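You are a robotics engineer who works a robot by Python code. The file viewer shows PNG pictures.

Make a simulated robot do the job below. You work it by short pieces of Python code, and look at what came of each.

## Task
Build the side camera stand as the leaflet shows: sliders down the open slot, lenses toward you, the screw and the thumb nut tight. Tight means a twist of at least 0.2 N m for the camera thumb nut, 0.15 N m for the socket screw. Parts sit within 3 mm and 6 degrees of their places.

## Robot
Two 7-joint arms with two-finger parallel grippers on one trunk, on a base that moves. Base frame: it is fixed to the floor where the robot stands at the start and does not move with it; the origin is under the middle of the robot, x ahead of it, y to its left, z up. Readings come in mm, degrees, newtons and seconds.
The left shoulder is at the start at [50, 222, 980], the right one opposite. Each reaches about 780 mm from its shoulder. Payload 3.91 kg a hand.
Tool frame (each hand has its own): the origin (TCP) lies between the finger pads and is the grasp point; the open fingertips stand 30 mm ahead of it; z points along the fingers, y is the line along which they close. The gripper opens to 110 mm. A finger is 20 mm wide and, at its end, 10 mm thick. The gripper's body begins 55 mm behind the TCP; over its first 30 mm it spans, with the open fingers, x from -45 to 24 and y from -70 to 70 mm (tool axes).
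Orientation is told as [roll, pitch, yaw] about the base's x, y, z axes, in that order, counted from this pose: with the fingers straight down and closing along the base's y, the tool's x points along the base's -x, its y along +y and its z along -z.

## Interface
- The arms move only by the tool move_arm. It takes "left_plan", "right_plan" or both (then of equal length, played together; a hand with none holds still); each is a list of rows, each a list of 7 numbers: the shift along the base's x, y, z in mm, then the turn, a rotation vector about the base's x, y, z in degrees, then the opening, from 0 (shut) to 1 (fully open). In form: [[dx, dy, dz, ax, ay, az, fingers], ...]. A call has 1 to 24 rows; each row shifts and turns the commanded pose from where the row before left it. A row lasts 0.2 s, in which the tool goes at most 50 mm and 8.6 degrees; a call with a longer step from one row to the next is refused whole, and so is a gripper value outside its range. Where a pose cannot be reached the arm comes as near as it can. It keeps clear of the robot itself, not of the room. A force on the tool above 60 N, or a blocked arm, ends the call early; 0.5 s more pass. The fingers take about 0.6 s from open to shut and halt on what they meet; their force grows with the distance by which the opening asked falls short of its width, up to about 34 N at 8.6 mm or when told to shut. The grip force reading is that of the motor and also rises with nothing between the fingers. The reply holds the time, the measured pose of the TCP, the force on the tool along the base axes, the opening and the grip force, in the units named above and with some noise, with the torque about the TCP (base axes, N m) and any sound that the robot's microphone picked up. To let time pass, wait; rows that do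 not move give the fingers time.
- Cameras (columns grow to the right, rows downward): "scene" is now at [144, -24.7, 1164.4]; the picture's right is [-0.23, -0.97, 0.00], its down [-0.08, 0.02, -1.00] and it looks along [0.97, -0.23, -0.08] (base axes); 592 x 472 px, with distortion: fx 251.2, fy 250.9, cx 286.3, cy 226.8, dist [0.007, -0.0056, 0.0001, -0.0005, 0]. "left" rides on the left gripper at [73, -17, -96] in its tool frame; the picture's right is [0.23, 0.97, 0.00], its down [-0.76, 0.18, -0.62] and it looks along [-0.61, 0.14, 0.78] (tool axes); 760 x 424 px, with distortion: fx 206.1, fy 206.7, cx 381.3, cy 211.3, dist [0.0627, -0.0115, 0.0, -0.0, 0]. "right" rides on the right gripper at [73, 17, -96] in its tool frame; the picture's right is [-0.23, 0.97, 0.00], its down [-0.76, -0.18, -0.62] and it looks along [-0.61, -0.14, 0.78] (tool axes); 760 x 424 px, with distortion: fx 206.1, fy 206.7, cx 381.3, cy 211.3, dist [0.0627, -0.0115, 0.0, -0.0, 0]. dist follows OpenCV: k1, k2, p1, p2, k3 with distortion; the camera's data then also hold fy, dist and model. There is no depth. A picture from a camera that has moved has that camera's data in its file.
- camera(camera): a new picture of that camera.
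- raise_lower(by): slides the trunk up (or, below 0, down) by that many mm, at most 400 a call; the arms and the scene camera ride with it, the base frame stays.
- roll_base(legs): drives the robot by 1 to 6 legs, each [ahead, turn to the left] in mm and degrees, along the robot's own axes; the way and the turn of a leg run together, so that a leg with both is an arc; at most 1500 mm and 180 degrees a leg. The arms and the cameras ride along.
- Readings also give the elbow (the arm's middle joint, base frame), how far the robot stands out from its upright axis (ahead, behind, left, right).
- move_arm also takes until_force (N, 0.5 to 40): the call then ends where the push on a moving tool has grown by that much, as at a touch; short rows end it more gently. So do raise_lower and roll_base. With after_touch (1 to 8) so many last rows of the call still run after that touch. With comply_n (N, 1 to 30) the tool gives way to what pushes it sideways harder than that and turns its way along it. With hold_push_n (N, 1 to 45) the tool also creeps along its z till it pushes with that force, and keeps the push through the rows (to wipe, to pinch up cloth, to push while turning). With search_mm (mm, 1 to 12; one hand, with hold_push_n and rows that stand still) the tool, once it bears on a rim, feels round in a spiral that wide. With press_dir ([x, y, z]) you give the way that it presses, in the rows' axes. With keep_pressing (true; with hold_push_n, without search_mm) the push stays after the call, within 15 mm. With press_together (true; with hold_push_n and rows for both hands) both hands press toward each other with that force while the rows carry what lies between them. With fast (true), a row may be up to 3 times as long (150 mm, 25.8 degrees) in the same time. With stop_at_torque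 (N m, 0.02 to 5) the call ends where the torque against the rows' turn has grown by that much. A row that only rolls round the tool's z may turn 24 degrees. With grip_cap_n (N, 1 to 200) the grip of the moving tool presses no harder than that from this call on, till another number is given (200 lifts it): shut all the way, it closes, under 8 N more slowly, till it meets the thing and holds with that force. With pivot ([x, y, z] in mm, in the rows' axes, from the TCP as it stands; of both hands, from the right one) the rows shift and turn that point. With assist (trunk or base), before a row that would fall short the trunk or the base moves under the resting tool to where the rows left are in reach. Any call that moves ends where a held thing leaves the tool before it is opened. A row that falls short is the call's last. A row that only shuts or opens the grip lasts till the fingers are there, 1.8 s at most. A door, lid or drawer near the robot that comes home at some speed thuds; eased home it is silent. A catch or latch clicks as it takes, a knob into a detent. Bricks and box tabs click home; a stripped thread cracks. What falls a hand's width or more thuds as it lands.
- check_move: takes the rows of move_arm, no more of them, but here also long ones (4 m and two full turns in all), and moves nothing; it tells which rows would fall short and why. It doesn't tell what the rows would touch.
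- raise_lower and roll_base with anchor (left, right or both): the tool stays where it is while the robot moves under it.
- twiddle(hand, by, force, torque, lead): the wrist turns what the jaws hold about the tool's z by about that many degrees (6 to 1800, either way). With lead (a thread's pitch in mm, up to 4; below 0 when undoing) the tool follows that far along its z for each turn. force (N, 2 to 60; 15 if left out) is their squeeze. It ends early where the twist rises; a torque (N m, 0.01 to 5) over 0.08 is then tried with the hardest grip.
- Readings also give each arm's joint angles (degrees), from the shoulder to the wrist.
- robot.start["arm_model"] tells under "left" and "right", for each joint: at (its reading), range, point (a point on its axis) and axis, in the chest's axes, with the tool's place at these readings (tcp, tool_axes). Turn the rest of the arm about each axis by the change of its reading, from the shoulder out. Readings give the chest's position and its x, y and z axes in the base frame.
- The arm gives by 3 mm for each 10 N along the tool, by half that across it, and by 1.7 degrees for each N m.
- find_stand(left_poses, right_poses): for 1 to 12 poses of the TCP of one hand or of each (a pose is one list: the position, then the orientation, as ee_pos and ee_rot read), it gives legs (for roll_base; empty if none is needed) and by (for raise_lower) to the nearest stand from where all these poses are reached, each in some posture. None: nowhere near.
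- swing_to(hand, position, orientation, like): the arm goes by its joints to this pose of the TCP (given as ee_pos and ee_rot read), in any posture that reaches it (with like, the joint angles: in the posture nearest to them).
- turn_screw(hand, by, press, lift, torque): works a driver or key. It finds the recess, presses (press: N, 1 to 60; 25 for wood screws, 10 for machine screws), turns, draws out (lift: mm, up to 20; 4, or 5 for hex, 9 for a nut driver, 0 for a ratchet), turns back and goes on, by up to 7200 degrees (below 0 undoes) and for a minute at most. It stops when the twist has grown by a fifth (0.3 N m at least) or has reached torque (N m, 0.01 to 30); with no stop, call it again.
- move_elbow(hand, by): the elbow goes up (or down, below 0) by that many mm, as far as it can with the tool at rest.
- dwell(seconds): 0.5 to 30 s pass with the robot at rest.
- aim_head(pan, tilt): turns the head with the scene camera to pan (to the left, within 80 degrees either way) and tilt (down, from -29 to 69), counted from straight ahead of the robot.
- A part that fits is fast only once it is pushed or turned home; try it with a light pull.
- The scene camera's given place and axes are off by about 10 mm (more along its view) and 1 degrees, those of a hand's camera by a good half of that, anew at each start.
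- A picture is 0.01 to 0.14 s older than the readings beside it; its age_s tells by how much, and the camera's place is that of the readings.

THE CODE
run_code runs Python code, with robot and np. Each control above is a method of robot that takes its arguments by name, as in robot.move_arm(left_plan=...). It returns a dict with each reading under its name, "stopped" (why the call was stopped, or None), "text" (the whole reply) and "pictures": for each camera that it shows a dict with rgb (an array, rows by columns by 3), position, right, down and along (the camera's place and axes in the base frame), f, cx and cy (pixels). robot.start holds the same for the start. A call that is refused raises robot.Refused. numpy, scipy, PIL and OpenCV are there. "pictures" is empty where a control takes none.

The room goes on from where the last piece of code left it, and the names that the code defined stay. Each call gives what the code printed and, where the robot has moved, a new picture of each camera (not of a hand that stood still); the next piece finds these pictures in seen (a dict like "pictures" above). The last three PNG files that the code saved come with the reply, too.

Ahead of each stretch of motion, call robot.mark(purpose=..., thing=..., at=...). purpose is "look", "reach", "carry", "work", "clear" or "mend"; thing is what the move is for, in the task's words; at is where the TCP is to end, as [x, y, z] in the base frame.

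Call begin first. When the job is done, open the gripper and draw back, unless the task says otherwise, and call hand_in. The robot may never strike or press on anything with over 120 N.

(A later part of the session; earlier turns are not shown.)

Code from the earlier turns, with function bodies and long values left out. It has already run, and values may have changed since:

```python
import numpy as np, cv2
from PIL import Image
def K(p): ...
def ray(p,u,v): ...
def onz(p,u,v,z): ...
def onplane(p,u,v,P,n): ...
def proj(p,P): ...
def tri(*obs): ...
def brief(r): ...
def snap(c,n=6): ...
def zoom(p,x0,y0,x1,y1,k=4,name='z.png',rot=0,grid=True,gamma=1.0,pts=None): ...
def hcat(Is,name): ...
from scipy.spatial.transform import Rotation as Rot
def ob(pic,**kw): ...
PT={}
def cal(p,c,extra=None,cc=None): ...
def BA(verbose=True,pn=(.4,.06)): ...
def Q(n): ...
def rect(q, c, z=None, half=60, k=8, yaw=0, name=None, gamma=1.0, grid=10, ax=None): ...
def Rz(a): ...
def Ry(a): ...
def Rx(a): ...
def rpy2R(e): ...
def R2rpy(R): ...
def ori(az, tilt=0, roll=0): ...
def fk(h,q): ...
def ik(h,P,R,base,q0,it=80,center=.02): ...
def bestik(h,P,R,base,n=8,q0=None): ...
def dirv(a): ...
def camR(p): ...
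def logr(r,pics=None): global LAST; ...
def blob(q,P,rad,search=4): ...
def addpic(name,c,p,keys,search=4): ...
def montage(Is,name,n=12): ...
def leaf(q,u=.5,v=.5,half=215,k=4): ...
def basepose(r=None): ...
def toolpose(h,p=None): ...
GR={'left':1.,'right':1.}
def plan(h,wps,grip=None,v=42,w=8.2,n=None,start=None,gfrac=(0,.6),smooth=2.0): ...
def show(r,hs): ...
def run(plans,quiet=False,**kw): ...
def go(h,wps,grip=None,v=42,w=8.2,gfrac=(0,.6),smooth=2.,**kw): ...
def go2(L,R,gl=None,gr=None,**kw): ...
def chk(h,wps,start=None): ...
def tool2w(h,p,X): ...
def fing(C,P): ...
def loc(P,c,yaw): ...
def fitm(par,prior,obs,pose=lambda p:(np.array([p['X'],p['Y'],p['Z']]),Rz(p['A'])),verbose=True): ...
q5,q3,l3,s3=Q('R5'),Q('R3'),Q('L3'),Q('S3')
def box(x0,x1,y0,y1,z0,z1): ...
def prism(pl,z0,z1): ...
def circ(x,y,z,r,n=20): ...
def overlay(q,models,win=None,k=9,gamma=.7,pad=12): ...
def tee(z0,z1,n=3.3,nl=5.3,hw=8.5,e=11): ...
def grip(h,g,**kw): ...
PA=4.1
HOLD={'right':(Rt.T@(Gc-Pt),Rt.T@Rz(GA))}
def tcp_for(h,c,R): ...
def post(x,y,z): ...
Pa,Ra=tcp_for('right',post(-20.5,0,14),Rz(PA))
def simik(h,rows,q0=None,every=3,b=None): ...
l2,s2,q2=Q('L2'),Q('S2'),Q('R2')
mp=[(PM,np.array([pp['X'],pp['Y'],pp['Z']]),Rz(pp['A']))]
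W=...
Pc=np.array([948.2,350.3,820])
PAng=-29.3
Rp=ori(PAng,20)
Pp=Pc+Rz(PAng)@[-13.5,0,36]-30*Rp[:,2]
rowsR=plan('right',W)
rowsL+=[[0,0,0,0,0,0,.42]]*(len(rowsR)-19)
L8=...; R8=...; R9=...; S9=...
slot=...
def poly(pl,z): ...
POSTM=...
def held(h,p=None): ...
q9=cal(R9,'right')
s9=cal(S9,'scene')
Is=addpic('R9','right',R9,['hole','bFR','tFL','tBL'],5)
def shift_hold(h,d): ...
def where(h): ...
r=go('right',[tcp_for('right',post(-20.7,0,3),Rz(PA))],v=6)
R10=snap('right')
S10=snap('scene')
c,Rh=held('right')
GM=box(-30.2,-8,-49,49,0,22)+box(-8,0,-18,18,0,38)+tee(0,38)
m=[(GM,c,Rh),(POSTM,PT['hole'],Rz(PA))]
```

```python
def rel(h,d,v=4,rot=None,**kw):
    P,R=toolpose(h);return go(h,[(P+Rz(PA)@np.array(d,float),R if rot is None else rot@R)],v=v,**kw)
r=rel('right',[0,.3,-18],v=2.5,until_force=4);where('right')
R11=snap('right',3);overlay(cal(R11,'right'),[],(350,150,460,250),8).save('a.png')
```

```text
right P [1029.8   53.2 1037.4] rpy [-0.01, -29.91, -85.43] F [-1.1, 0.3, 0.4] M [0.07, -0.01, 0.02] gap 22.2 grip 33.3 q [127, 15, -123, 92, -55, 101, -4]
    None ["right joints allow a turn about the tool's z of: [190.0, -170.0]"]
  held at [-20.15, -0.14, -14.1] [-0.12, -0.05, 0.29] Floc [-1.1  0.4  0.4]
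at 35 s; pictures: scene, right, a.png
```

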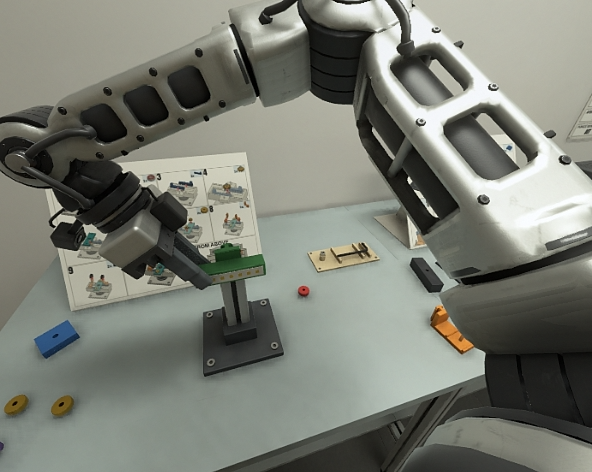

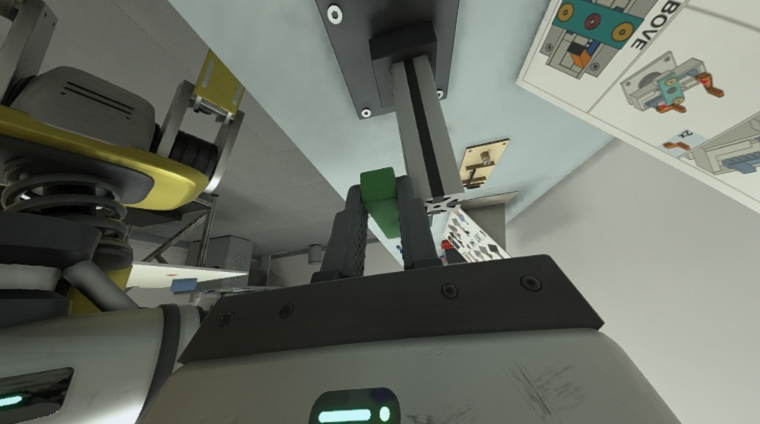

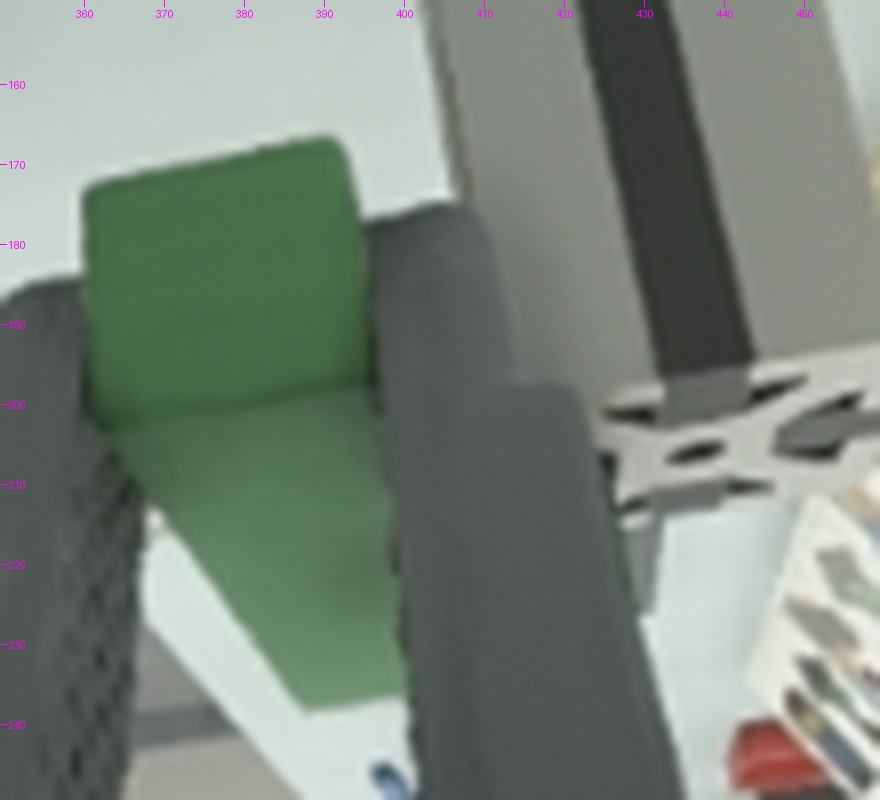

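```python
r=go('right',[tcp_for('right',post(-20.6,0,-158),Rz(PA))],v=7,until_force=5);where('right')
R12=snap('right',3);S12=snap('scene',3)
m=[(GM,post(-20.5,0,-154),Rz(PA))]
hcat([overlay(cal(R12,'right'),m,(350,140,470,250),7),overlay(cal(S12,'scene'),m,(190,290,290,380),9)],'a.png')
```

```text
right P [1029.4   55.1  899.4] rpy [0.03, -29.84, -85.79] F [0.0, -0.6, 0.1] M [0.03, 0.02, 0.01] gap 22.2 grip 34.5 q [110, 13, -127, 93, -67, 88, 3]
    stopped in row 23 (right hand): the force on the tool changed by as much as was asked; the commanded pose now lies on the row's line, as far along as the tool got ["right joints allow a turn about the tool's z of: [180.0, -180.0]", "stopped in row 23 (right hand): the force on the tool changed by as much as was asked; the commanded pose now lies on the row's line, as far along as the tool got"]
  held at [-20.66, 1.65, -152.22] [-0.05, -0.08, -0.05] Floc [-0.  -0.6  0.1]
at 41 s; pictures: scene, right, a.png
```

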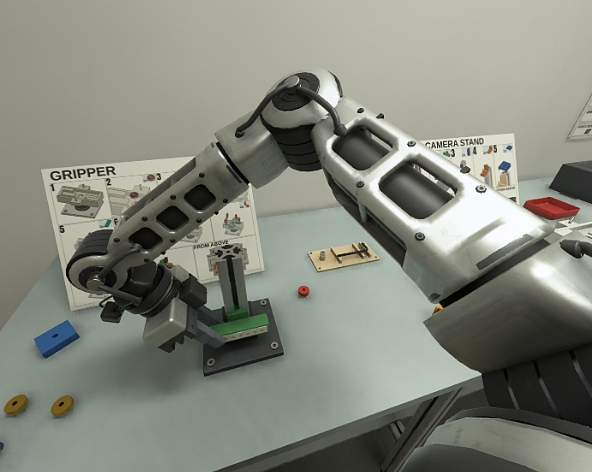

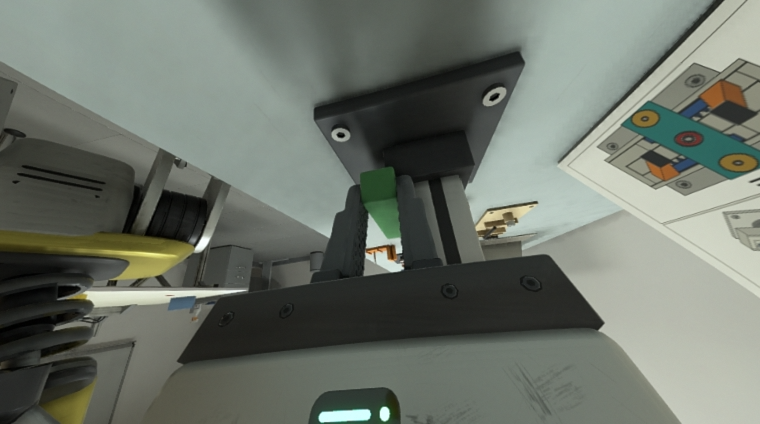

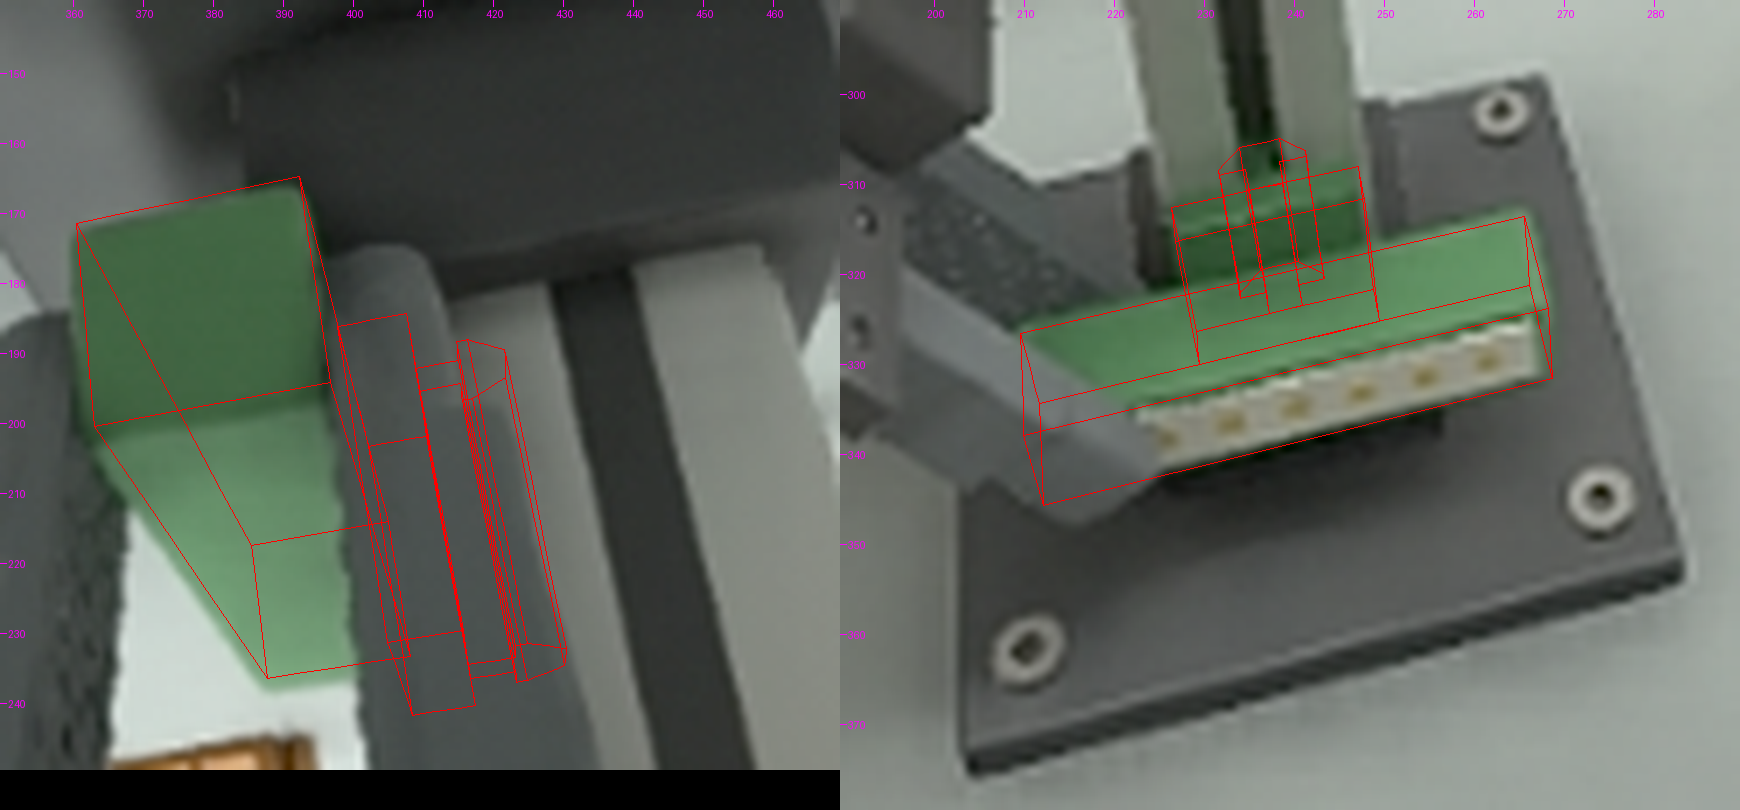

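```python
op=fitm(dict(X=1015,Y=-372,Z=820,A=25,t=8,W=18,H=46,L=75,S=58,SH=40),dict(Z=.3),[
(q2,'-L,W,0',(355,153.3)),(q2,'0,W,H',(366.3,184.2)),(q2,'0,-W,H',(352.3,188.8)),(q2,'-t,-W,H',(351.3,185.8)),(q2,'-S,0,SH',(350,170.6)),
(s2,'-t,W,H',(390.5,289.3)),(s2,'-t,-W,H',(403.3,285.3)),(s2,'0,W,H',(389.2,286.7)),(s2,'0,-W,H',(401.6,283)),(s2,'0,W,0',(385.3,298.5)),(s2,'-L,W,0',(406.5,320.6)),(s2,'-L,-W,0',(419.4,315.6)),(s2,'-S,0,SH',(411,299.3)),
(l2,'0,W,0',(164.2,54.3)),(l2,'-L,W,0',(139.7,4.3)),(l2,'-t,-W,H',(122.1,47)),(l2,'0,-W,H',(125.5,53.2)),(l2,'-S,0,SH',(113.2,16))])
def OMf(p):return box(-p['t'],0,-p['W'],p['W'],0,p['H'])+box(-p['L'],0,-p['W'],p['W'],0,6)+tee(0,p['H'])+circ(-p['S'],0,p['SH'],2.5)+circ(-p['S'],0,6,2.5)
mo=[(OMf(op),np.array([op['X'],op['Y'],op['Z']]),Rz(op['A']))]
hcat([overlay(q,mo,k=470) for q in(q2,s3,l2,cal(L8,'left'))],'a.png')
Image.fromarray(R8['rgb']).save('b.png')
```

```text
X 1010.01(0.51), Y -386.64(0.55), Z 819.83(0.30), A 12.22(0.65), t 8.00(0.62), W 18.35(0.39), H 35.79(0.84), L 67.87(0.69), S 49.57(0.63), SH 39.73(0.89)
res [[0.8, 0.5], [-0.1, 0.5], [0.9, 0.6], [-0.0, 1.5], [0.1, -0.1], [0.2, 0.4], [0.2, 0.6], [-2.0, 0.9], [-1.3, 0.7], [-0.3, -0.3], [-0.8, -0.5], [-0.2, 0.0], [-0.0, -0.7], [-0.9, -0.1], [-0.8, -0.6], [-0.4, 0.2], [-0.6, -0.6], [0.4, -0.4]]
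at 41 s; pictures: a.png, b.png
```

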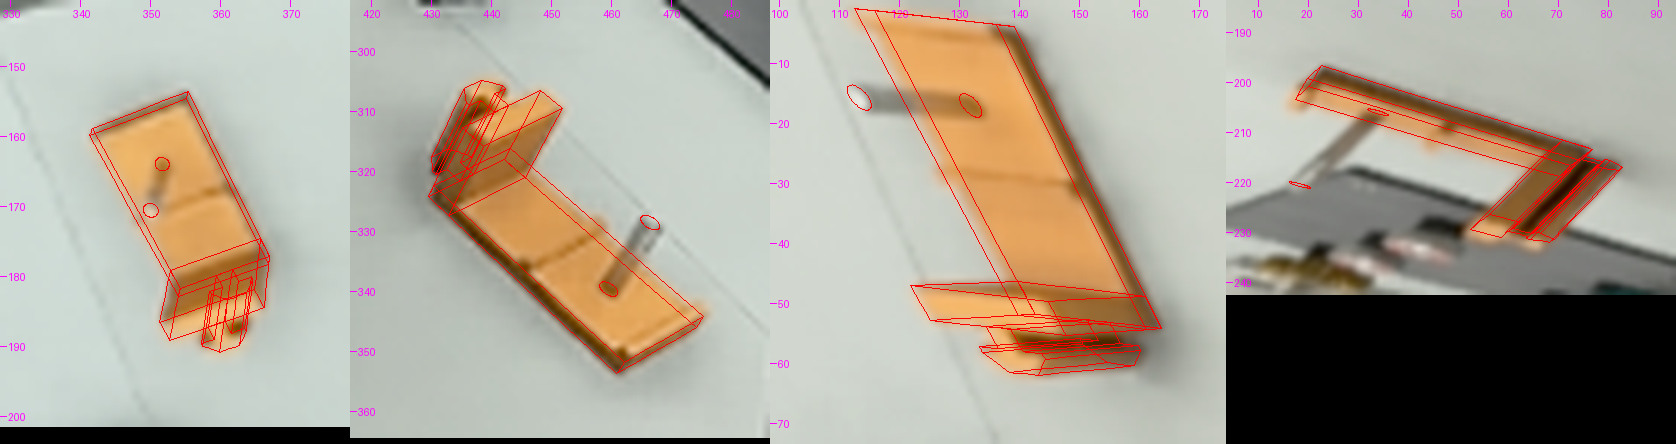

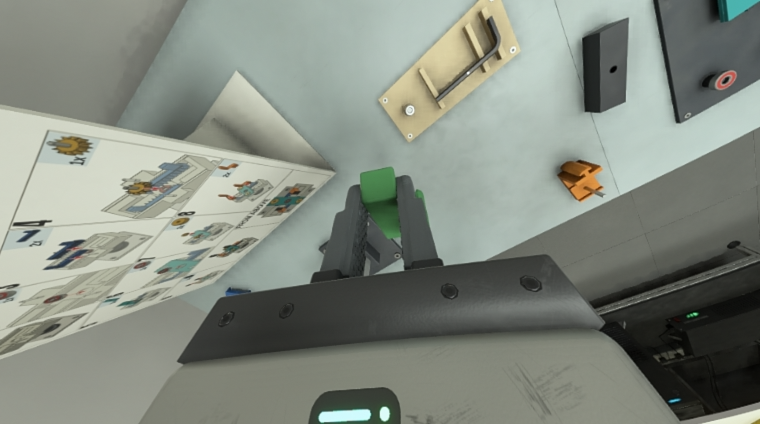

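```python
l8=cal(L8,'left')
hcat([overlay(l8,mp,(355,90,420,190),10),overlay(l8,[],(355,90,420,190),10),overlay(l8,[],(385,190,435,230),10)],'a.png')
Oc=np.array([1010,-386.6,820]);OA=12.2
Ro=ori(OA,0,180);Po=Oc+Rz(OA)@[-12.5,0,33]
P,R=toolpose('right')
WR=[(P-50*R[:,2],R,25),(P+[-8,30,190],ori(-85.8,20,-15)),([1000,-120,1110],ori(-85.8,5,-60)),(Po+[0,10,130],Ro),(Po+[0,0,70],Ro)]
chk('right',WR);simik('right',plan('right',WR),every=2)
```

```text
right hand would fall short: row 16, 17, 18, 19, 20, 21, 22 (row 16: joint 1, 6 at its end (1 is at the shoulder); short by 4.0 mm and 0.0 degrees; another posture of the arm reaches the last pose; with assist the robot looks for a place from which the rows are in reach)
0 [1029.2   58.2  904.8] [ 108   14 -123   92  -69   92    4] 0.0 0.0 elbow [1040.5 -104.9 1199.3] wrist [1022.1  152.5 1069.7]
2 [1027.4   76.6  946.3] [ 110   13 -118   89  -67   97    4] 0.0 0.0 elbow [1035.  -101.3 1212.8] wrist [1020.8  169.  1112.2]
4 [1024.2   82.7 1022.7] [ 120   15 -116   89  -60  100    8] 0.0 0.0 elbow [1020.5 -120.3 1259.4] wrist [1019.4  161.3 1195.6]
6 [1019.8   67.8 1086.5] [ 130   19 -115   92  -53  100   15] 0.0 0.0 elbow [1004.9 -156.9 1297.4] wrist [1016.9  129.9 1266. ]
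8 [1012.7    2.1 1097.7] [ 136   35 -115  106  -53   99   31] 0.0 0.0 elbow [1004.7 -240.  1297.6] wrist [1014.1   48.2 1282. ]
10 [1005.5  -67.7 1104.7] [ 140   52 -113  118  -55  102   45] 0.0 0.0 elbow [ 994.7 -326.  1267. ] wrist [1007.1  -38.6 1292.5]
12 [1000.1 -138.7 1099.3] [ 142   71 -109  127  -58  109   55] 0.0 0.0 elbow [ 971.9 -398.5 1207.3] wrist [ 999.4 -122.8 1288.6]
14 [ 999.2 -212.5 1064.7] [ 60  93 -27 134 -66 115  50] 0.1 0.0 elbow [ 920.1 -454.7 1139. ] wrist [ 999.2 -201.8 1254.4]
16 [ 998.6 -286.5 1028.4] [ 56 125 -45 134 -67  89  27] 0.0 0.0 elbow [ 788.9 -478.8 1220.1] wrist [ 998.9 -280.6 1218.3]
18 [ 998.  -358.3  990.5] [ 62 134 -65 130 -73  82  15] 0.0 0.0 elbow [ 739.  -478.8 1217.7] wrist [ 998.1 -356.9 1180.5]
20 [ 997.8 -387.5  933.5] [ 64 133 -79 127 -81  72  12] 0.0 0.0 elbow [ 738.3 -482.  1207.7] wrist [ 997.8 -387.5 1123.5]
21 [ 997.8 -389.2  923. ] [ 63 133 -81 127 -82  71  12] 0.0 0.0 elbow [ 741.1 -482.7 1206.5] wrist [ 997.8 -389.2 1113. ]
at 41 s; pictures: scene, a.png
```

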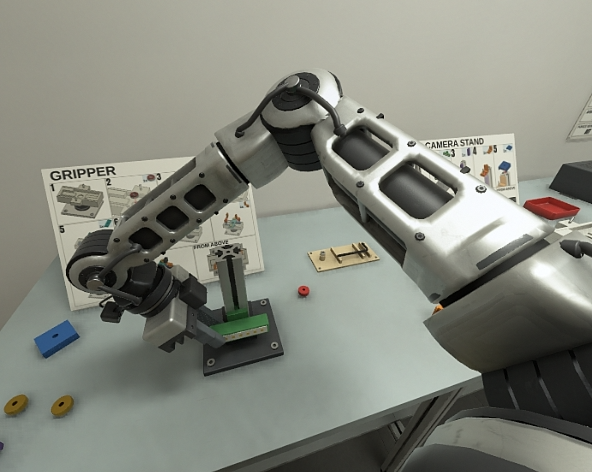

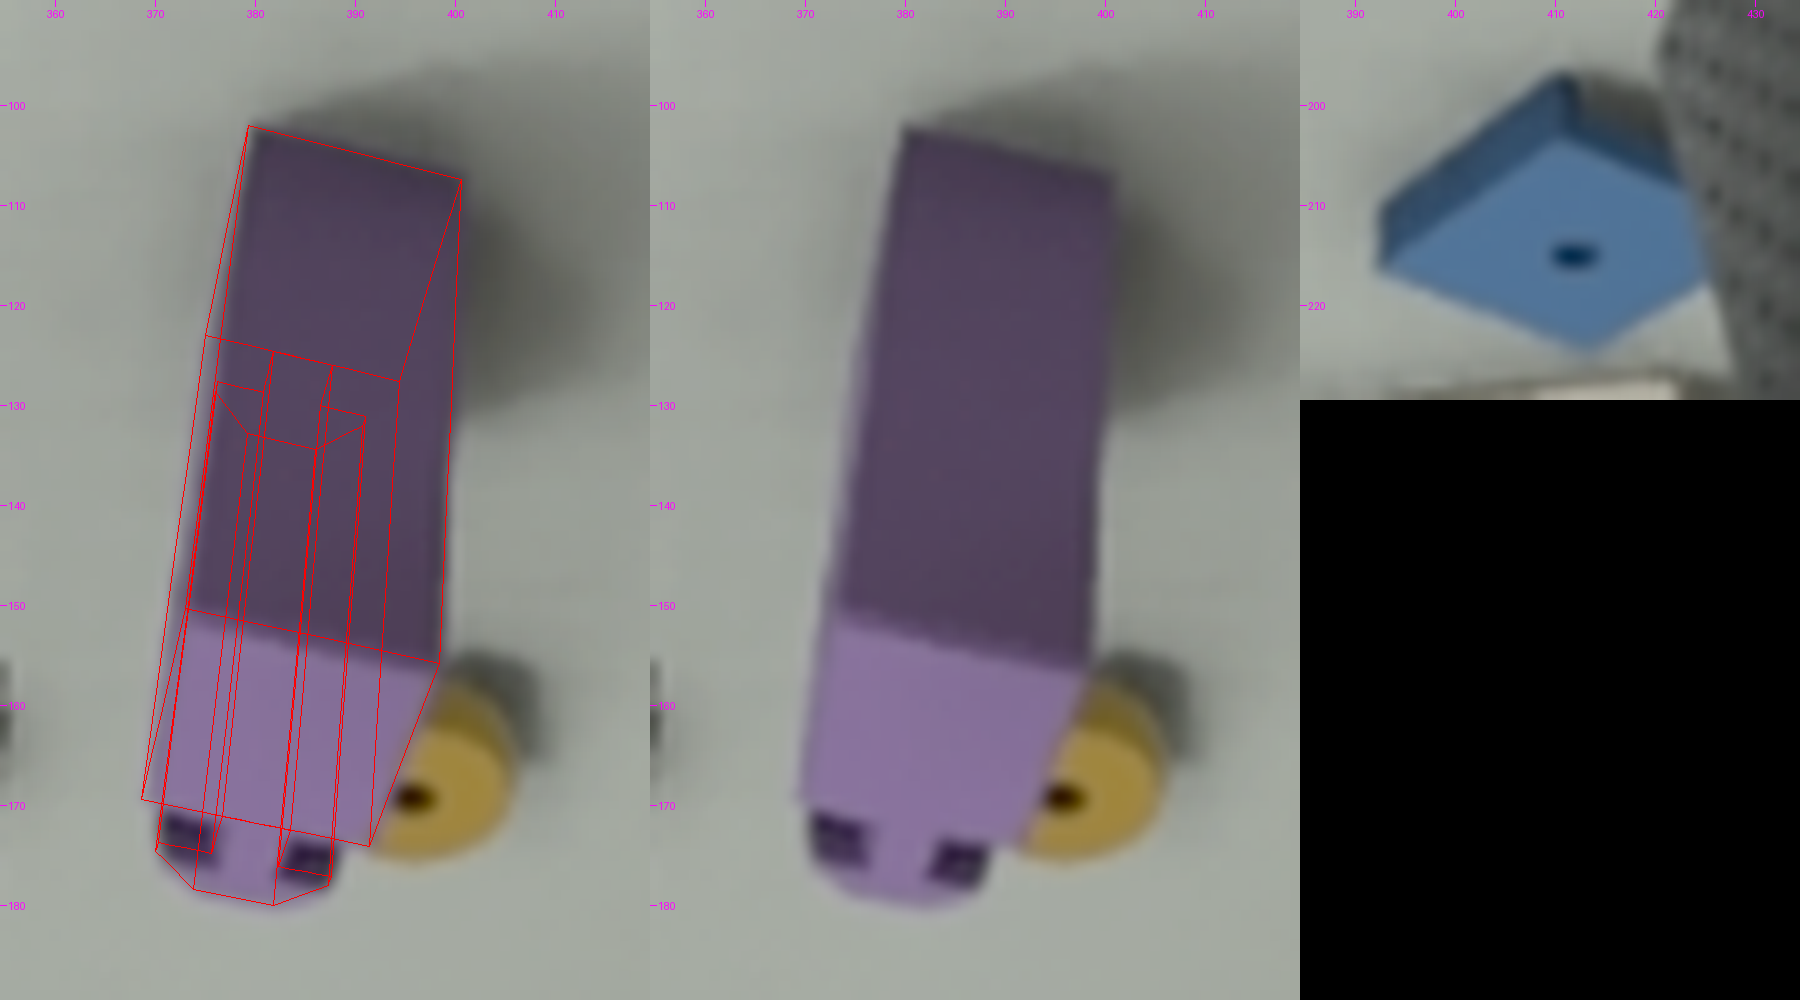

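```python
WR=[(P-50*R[:,2],R,25),(P+[0,30,195],ori(-85.8,20,-15)),([1075,-90,1105],ori(-85.8,5,-60)),([1105,-205,1055],Ro)]
t=robot.check_move(right_plan=plan('right',WR,n=24))['text'];print(t)
if t.startswith('every'):
    robot.mark(purpose="clear",thing="green slider",at=[1105,-205,1055])
    r=grip('right',.33)
    Pp=Pc+Rz(PAng)@[-13.3,.3,36]-30*Rp[:,2]
    rowsR=plan('right',WR,.52,gfrac=(.4,.9));n=len(rowsR)
    r=run({'right':rowsR,'left':plan('left',[(Pp,Rp)],n=n)})
    L13=snap('left');R13=snap('right');S13=snap('scene')
    hcat([overlay(cal(L13,'left'),mp,k=8,pad=25),overlay(cal(S13,'scene'),[(GM,post(-20.5,0,-154),Rz(PA))],(190,290,290,380),9)],'a.png')
```

```text
every row is in reach
right P [1029.    54.2  900.1] rpy [0.11, -29.81, -85.93] F [-0.4, 0.2, 0.6] M [-0.02, 0.04, 0.0] gap 36.7 grip 0.1 q [110, 13, -127, 93, -67, 88, 3]
    None ['left_mean force: [-0.3, 0.27, -0.23]', 'right_mean force: [0.56, 0.18, 0.2]', "right joints allow a turn about the tool's z of: [180.0, -180.0]"]
right P [1104.7 -206.  1054.1] rpy [-0.23, 0.39, -167.7] F [-0.9, 0.2, -0.3] M [0.0, -0.01, 0.0] gap 57.7 grip 0.0 q [148, 84, -126, 113, -76, 107, 47]
left P [926.1 360.9 884. ] rpy [0.22, -20.2, -29.34] F [0.1, -0.1, -0.4] M [0.02, 0.0, 0.02] gap 47.9 grip 0.0 q [96, 53, -109, 106, 93, -56, -8]
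    None ["left joints allow a turn about the tool's z of: [160.0, -180.0]", "right joints allow a turn about the tool's z of: [120.0, -220.0]"]
at 46 s; pictures: scene, right, left, a.png
```

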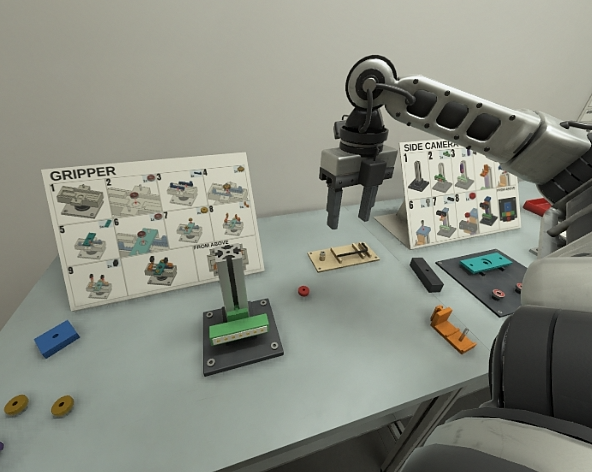

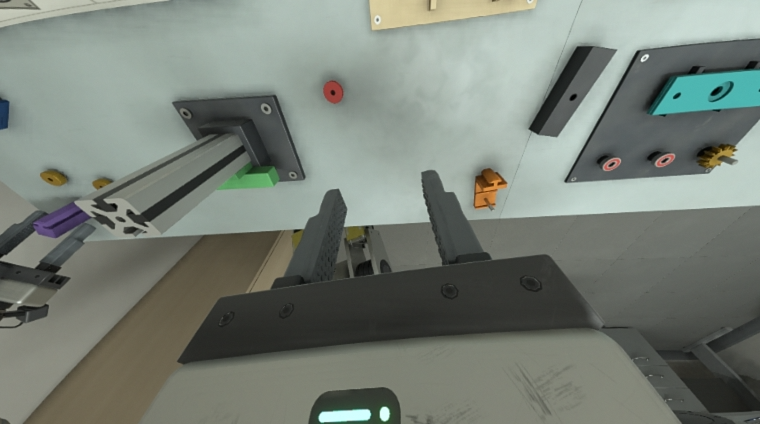

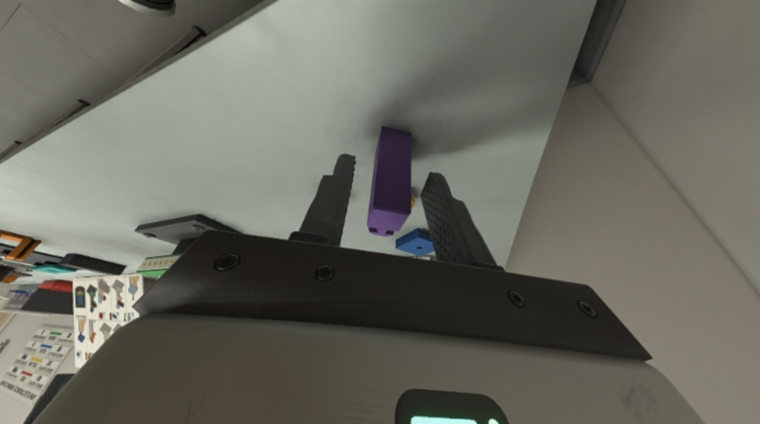

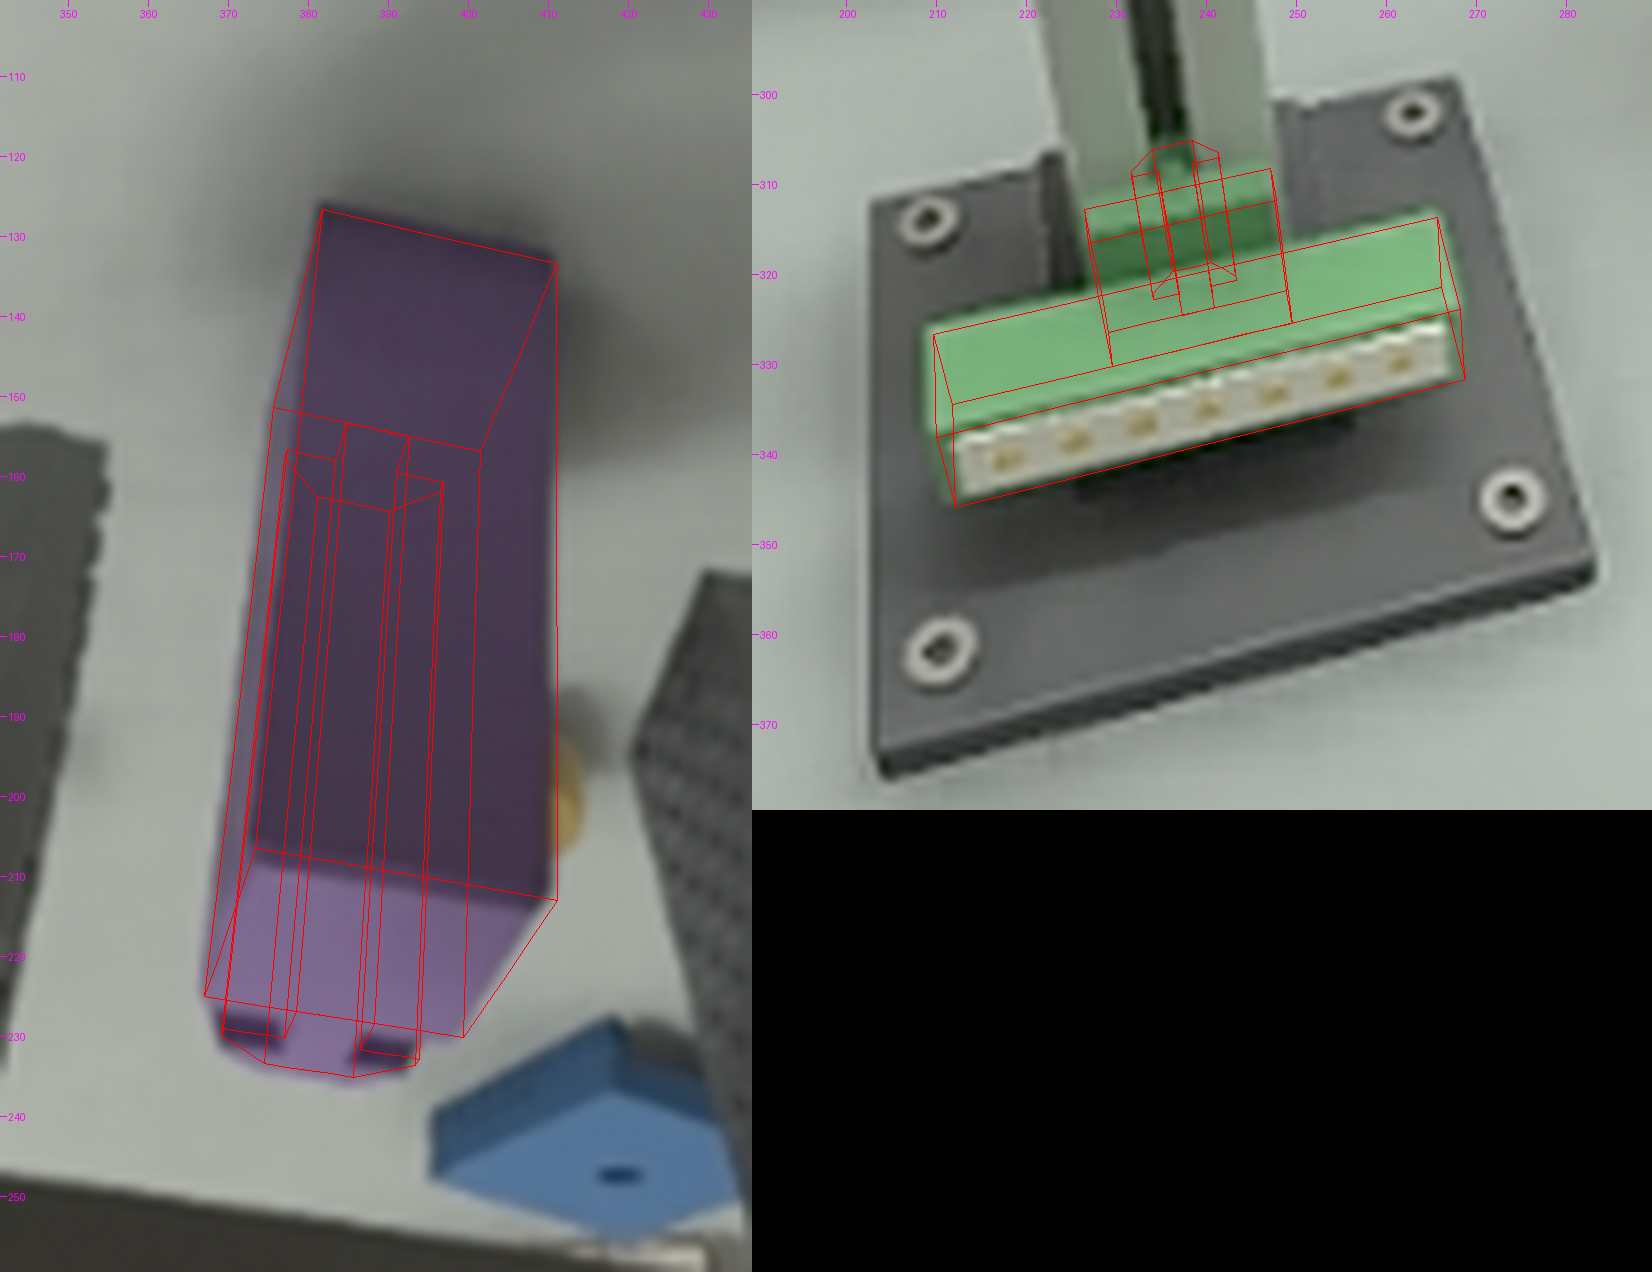

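```python
robot.mark(purpose="reach",thing="purple slider",at=Pp.tolist())
r=grip('left',0)
L14=snap('left');Pt,Rt=toolpose('left',L14)
HOLD['left']=(Rt.T@(Pc-Pt),Rt.T@Rz(PAng));print(HOLD['left'][0]+HOLD['left'][1]@[-12,0,50])
PM=box(-24,0,-11,11,0,68)+tee(0,68)
Pa,Ra=tcp_for('left',post(-20.6,0,5),Rz(PA))
WL=[(Pt+[0,0,60],Rt,28),(Pa+[-25,110,35],ori(-5,20)),(Pa+[0,0,25],Ra),(Pa,Ra,12)]
t=robot.check_move(left_plan=plan('left',WL+[(Pa-[0,0,125],Ra)],n=24))['text'];print(t)
if t.startswith('every') and 19<r['left_finger_gap']<24:
    robot.mark(purpose="carry",thing="purple slider",at=(Pa-[0,0,120]).tolist())
    r=go('left',WL);where('left')
    L15=snap('left');R15=snap('right');S15=snap('scene');c,Rh=held('left')
    m=[(PM,c,Rh),(POSTM,PT['hole'],Rz(PA))]
    hcat([overlay(cal(R15,'right'),m,(60,185,175,265),9),overlay(cal(R15,'right'),[],(60,185,175,265),9)],'a.png')
    hcat([overlay(cal(L15,'left'),m,(345,100,440,245),7),overlay(cal(S15,'scene'),m,(195,200,260,290),11)],'b.png')
```

```text
left P [926.5 362.  884.1] rpy [0.24, -20.14, -29.27] F [-0.1, 1.5, 0.5] M [0.02, -0.01, 0.0] gap 21.0 grip 34.7 q [96, 53, -109, 105, 93, -56, -8]
    None ['left_mean force: [0.08, -0.01, 0.15]', 'right_mean force: [-0.03, -0.09, 0.07]', "left joints allow a turn about the tool's z of: [160.0, -180.0]"]
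[-7.   0.4 17.6]
every row is in reach
left P [1029.3    4.  1084.3] rpy [0.01, -19.78, 4.13] F [0.7, -0.7, 0.9] M [0.02, 0.02, -0.02] gap 21.0 grip 34.3 q [125, -13, -97, 78, 109, -75, 64]
    None ["left joints allow a turn about the tool's z of: [230.0, -120.0]"]
  held at [-20.14, -0.99, 4.0] [-0.22, 0.36, -0.08] Floc [ 0.6 -0.7  0.9]
at 50 s; pictures: scene, left, b.png
```

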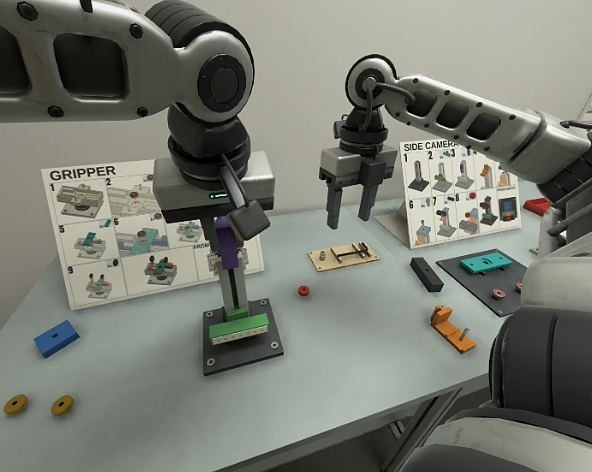

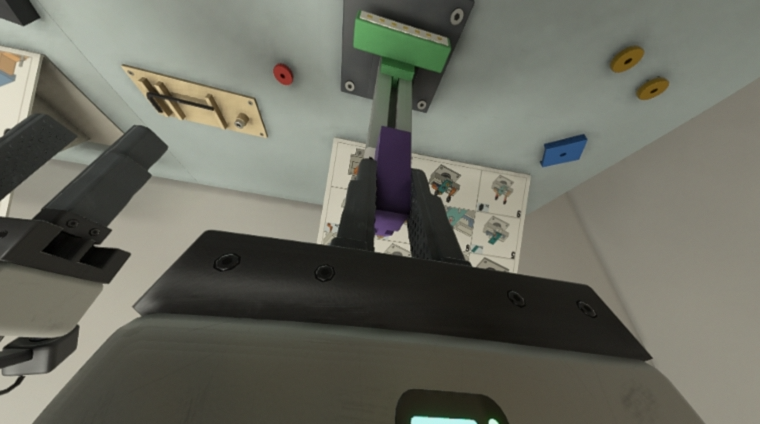

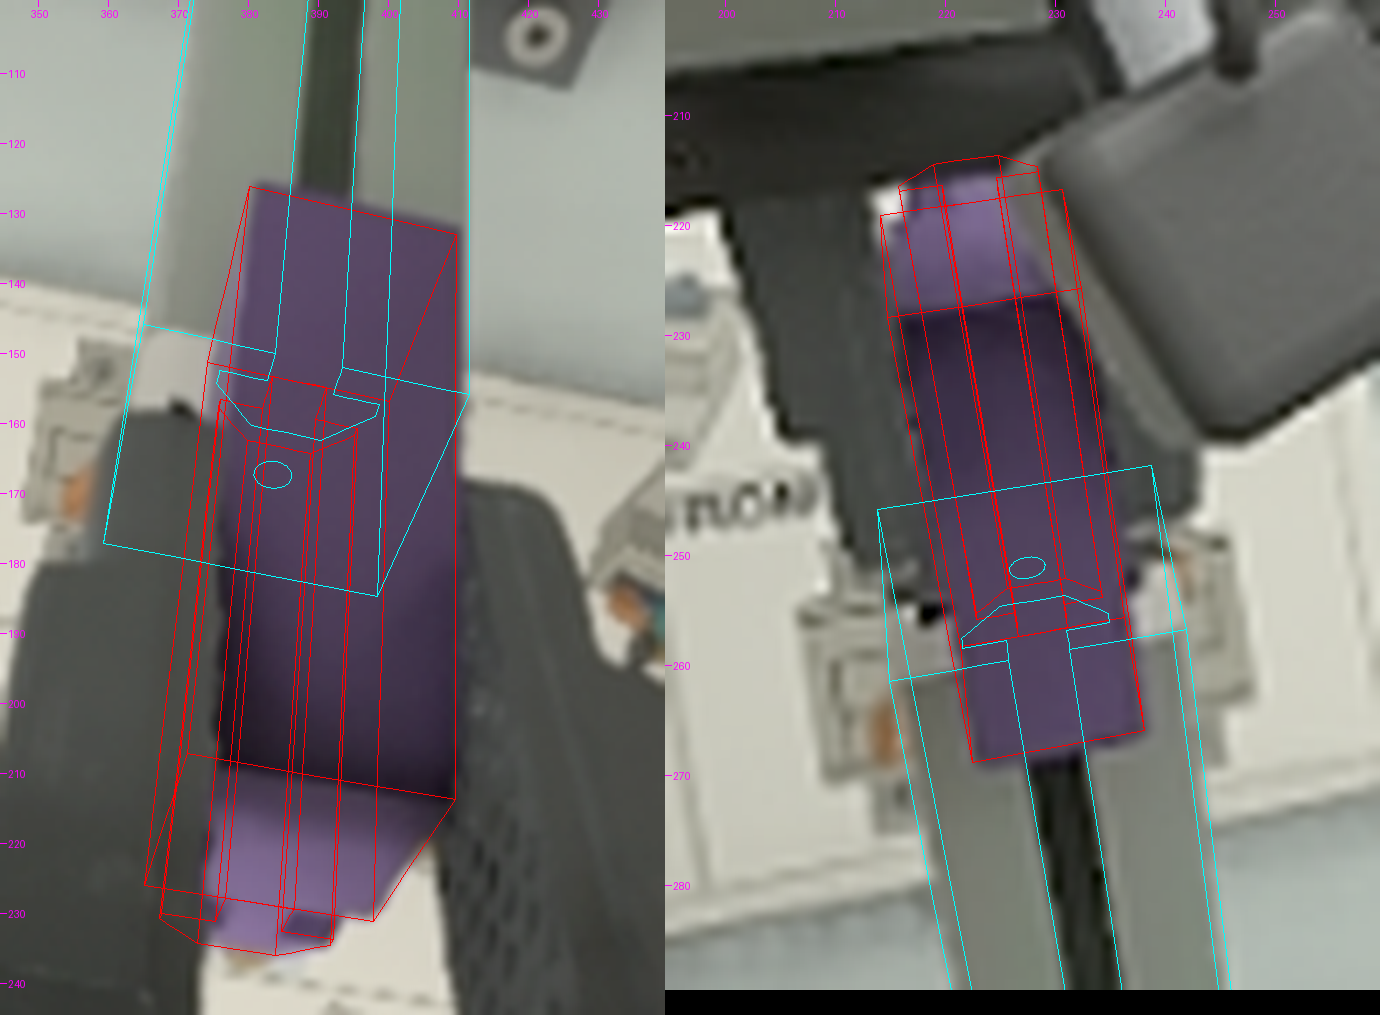

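View /workdir/runs/start0/a.png

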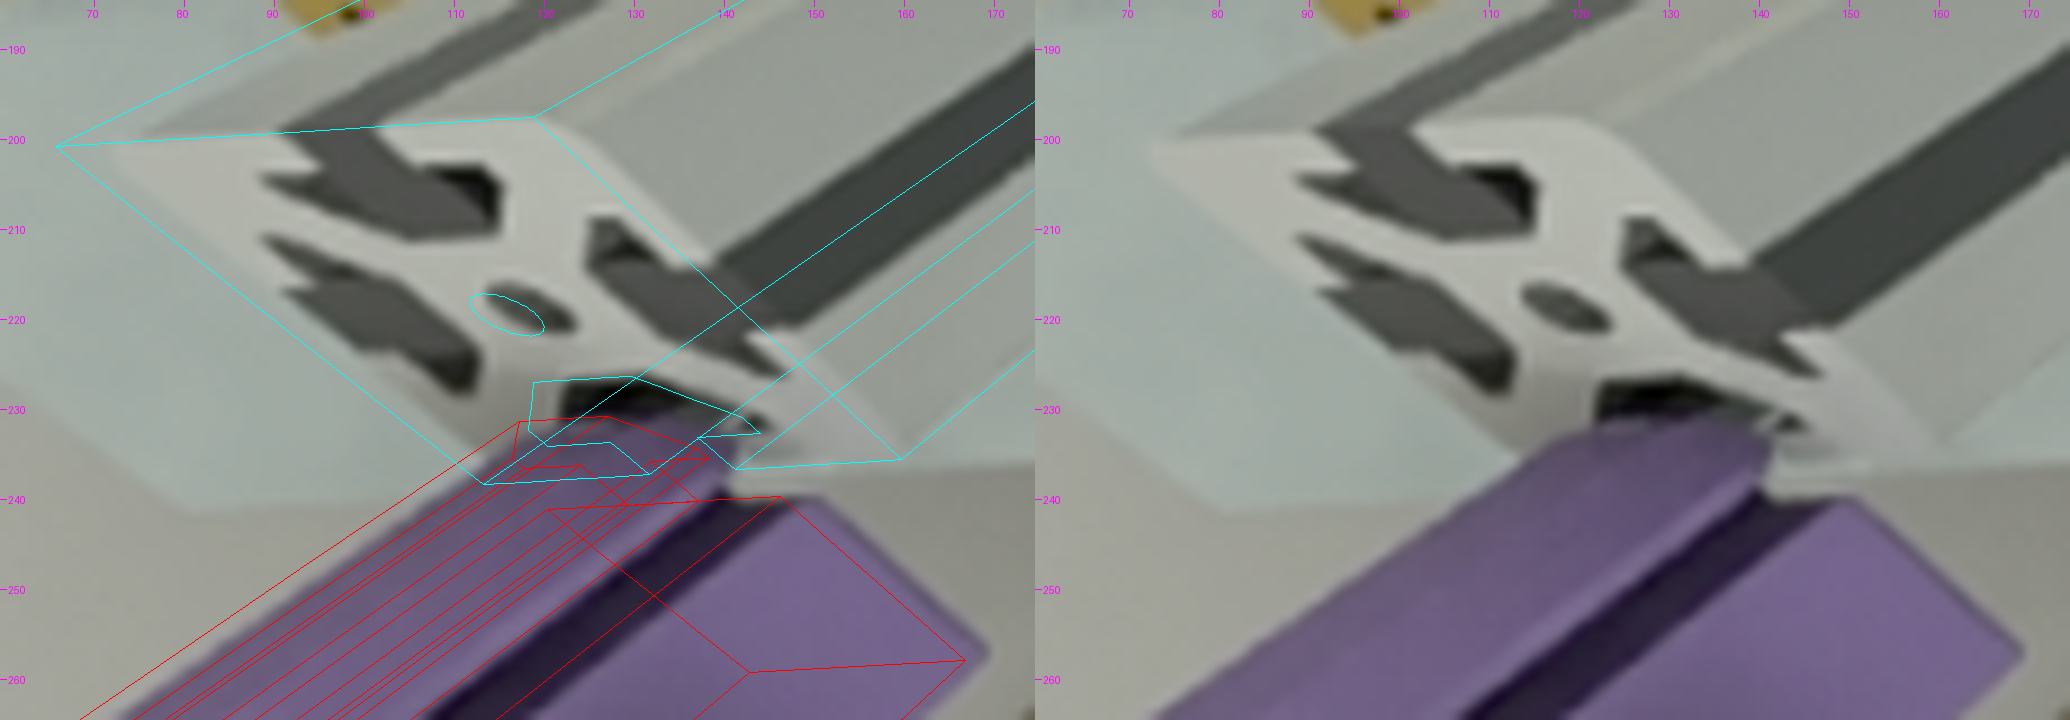

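```python
def rows_loc(h,ds):return [[float(x) for x in Rz(PA)@np.array(d,float)]+[0,0,0,GR[h]] for d in ds]
r=run({'left':rows_loc('left',[(-.4,.7,-.5),(0,0,-1),(0,0,-1.5),(0,0,-2),(0,0,-2),(0,0,-3),(0,0,-4),(0,0,-4)])},until_force=4);where('left')
if not r['stopped']:
    r=go('left',[tcp_for('left',post(-20.6,0,-121),Rz(PA))],v=7,until_force=5);where('left')
R16=snap('right',3);overlay(cal(R16,'right'),[],(60,110,300,285),5).save('a.png')
```

```text
left P [1029.9    4.7 1067.2] rpy [-0.07, -19.83, 4.2] F [-1.1, 1.2, -1.0] M [0.05, 0.02, 0.03] gap 21.0 grip 34.3 q [124, -13, -98, 80, 107, -73, 66]
    None ["left joints allow a turn about the tool's z of: [240.0, -120.0]"]
  held at [-19.45, -0.42, -13.09] [-0.28, 0.31, -0.03] Floc [-1.   1.3 -1. ]
left P [1029.6    5.  1005.8] rpy [-0.18, -20.13, 4.28] F [3.5, 0.0, -0.9] M [-0.01, -0.01, -0.01] gap 21.0 grip 34.3 q [119, -14, -104, 84, 102, -66, 71]
    stopped in row 12 (left hand): the force on the tool changed by as much as was asked; the commanded pose now lies on the row's line, as far along as the tool got ["left joints allow a turn about the tool's z of: [240.0, -100.0]", "stopped in row 12 (left hand): the force on the tool changed by as much as was asked; the commanded pose now lies on the row's line, as far along as the tool got"]
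  held at [-19.39, -0.18, -74.32] [-0.39, 0.01, 0.01] Floc [ 3.5 -0.3 -0.9]
at 56 s; pictures: scene, left, a.png
```

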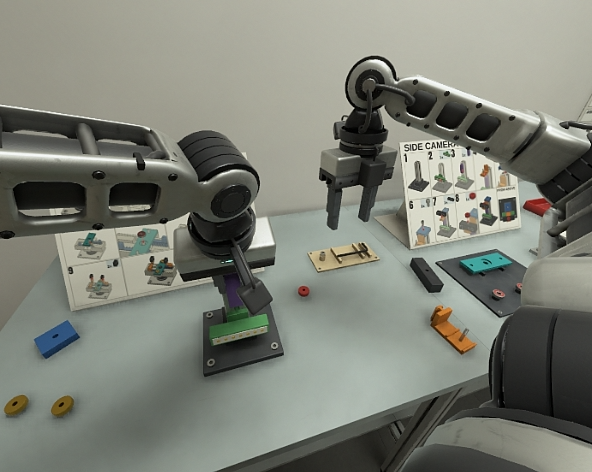

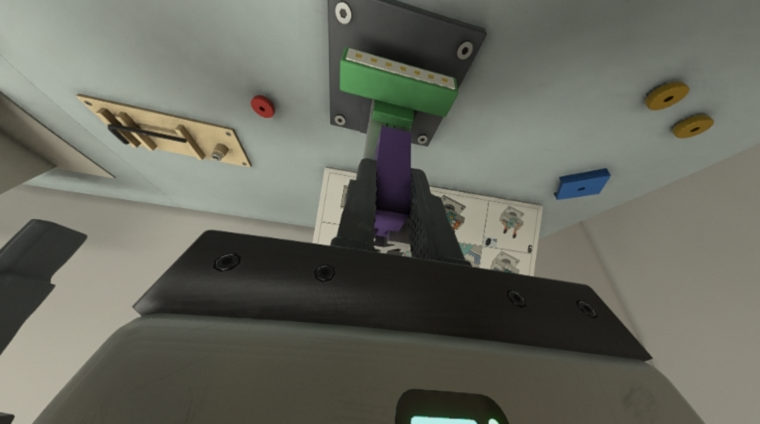

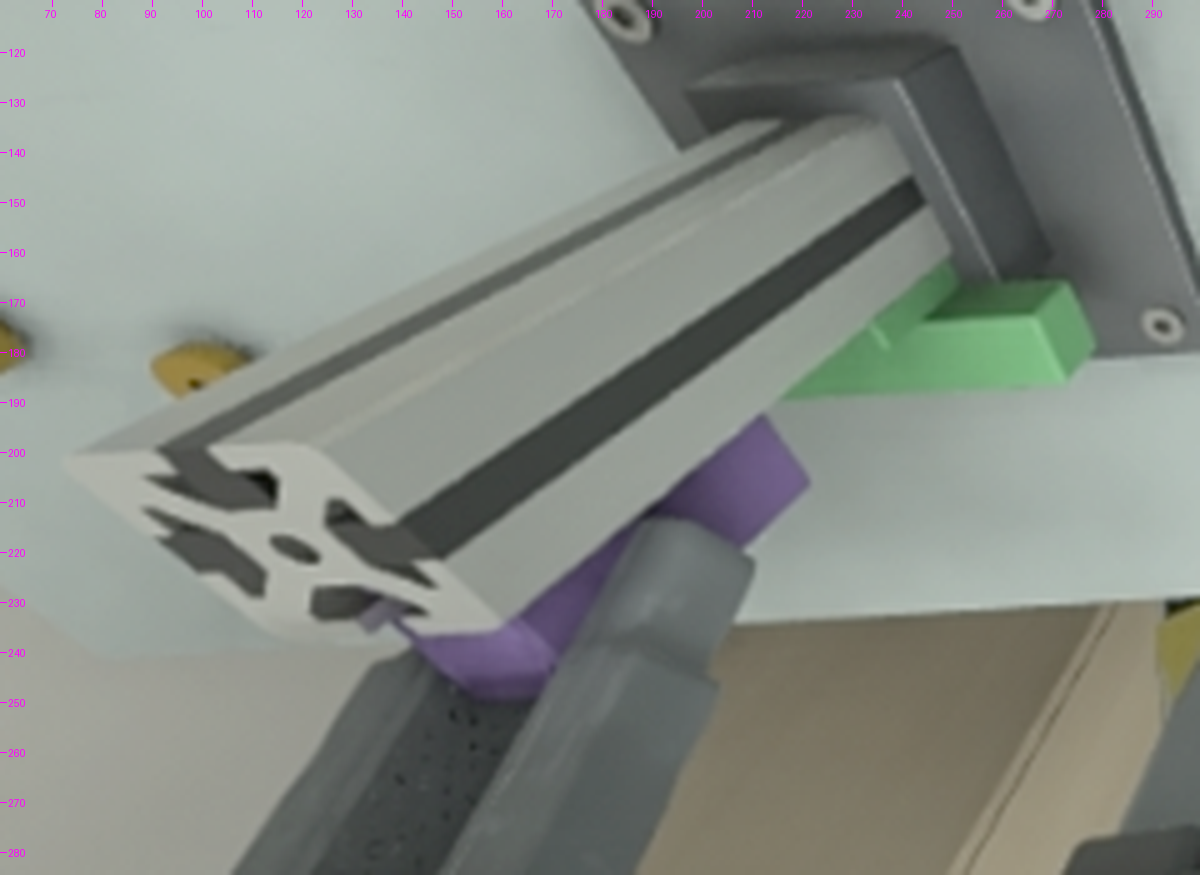

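```python
r=run({'left':rows_loc('left',[(.5,0,-2)]+[(0,0,-5)]*7+[(0,0,-3)]*3)},until_force=7);where('left')
R16=snap('right',3);overlay(cal(R16,'right'),[],(60,110,300,285),5).save('a.png')
# blue cap pose
l15=cal(L15,'left');L16=snap('left');l16=cal(L16,'left')
hcat([rect(q,PT['blue'],half=45,k=5,yaw=-47) for q in(l3,l15,l16,s3)],'b.png')
```

```text
left P [1030.1    4.9  969.5] rpy [0.06, -20.16, 4.11] F [0.8, -0.4, 0.3] M [0.06, 0.0, -0.04] gap 21.0 grip 34.1 q [116, -15, -107, 85, 98, -63, 74]
    stopped in row 11 (left hand): the force on the tool changed by as much as was asked; the commanded pose now lies on the row's line, as far along as the tool got ["left joints allow a turn about the tool's z of: [240.0, -100.0]", "stopped in row 11 (left hand): the force on the tool changed by as much as was asked; the commanded pose now lies on the row's line, as far along as the tool got"]
  held at [-18.85, -0.12, -110.68] [-0.17, -0.02, -0.08] Floc [ 0.8 -0.5  0.3]
at 58 s; pictures: scene, left, a.png, b.png
```

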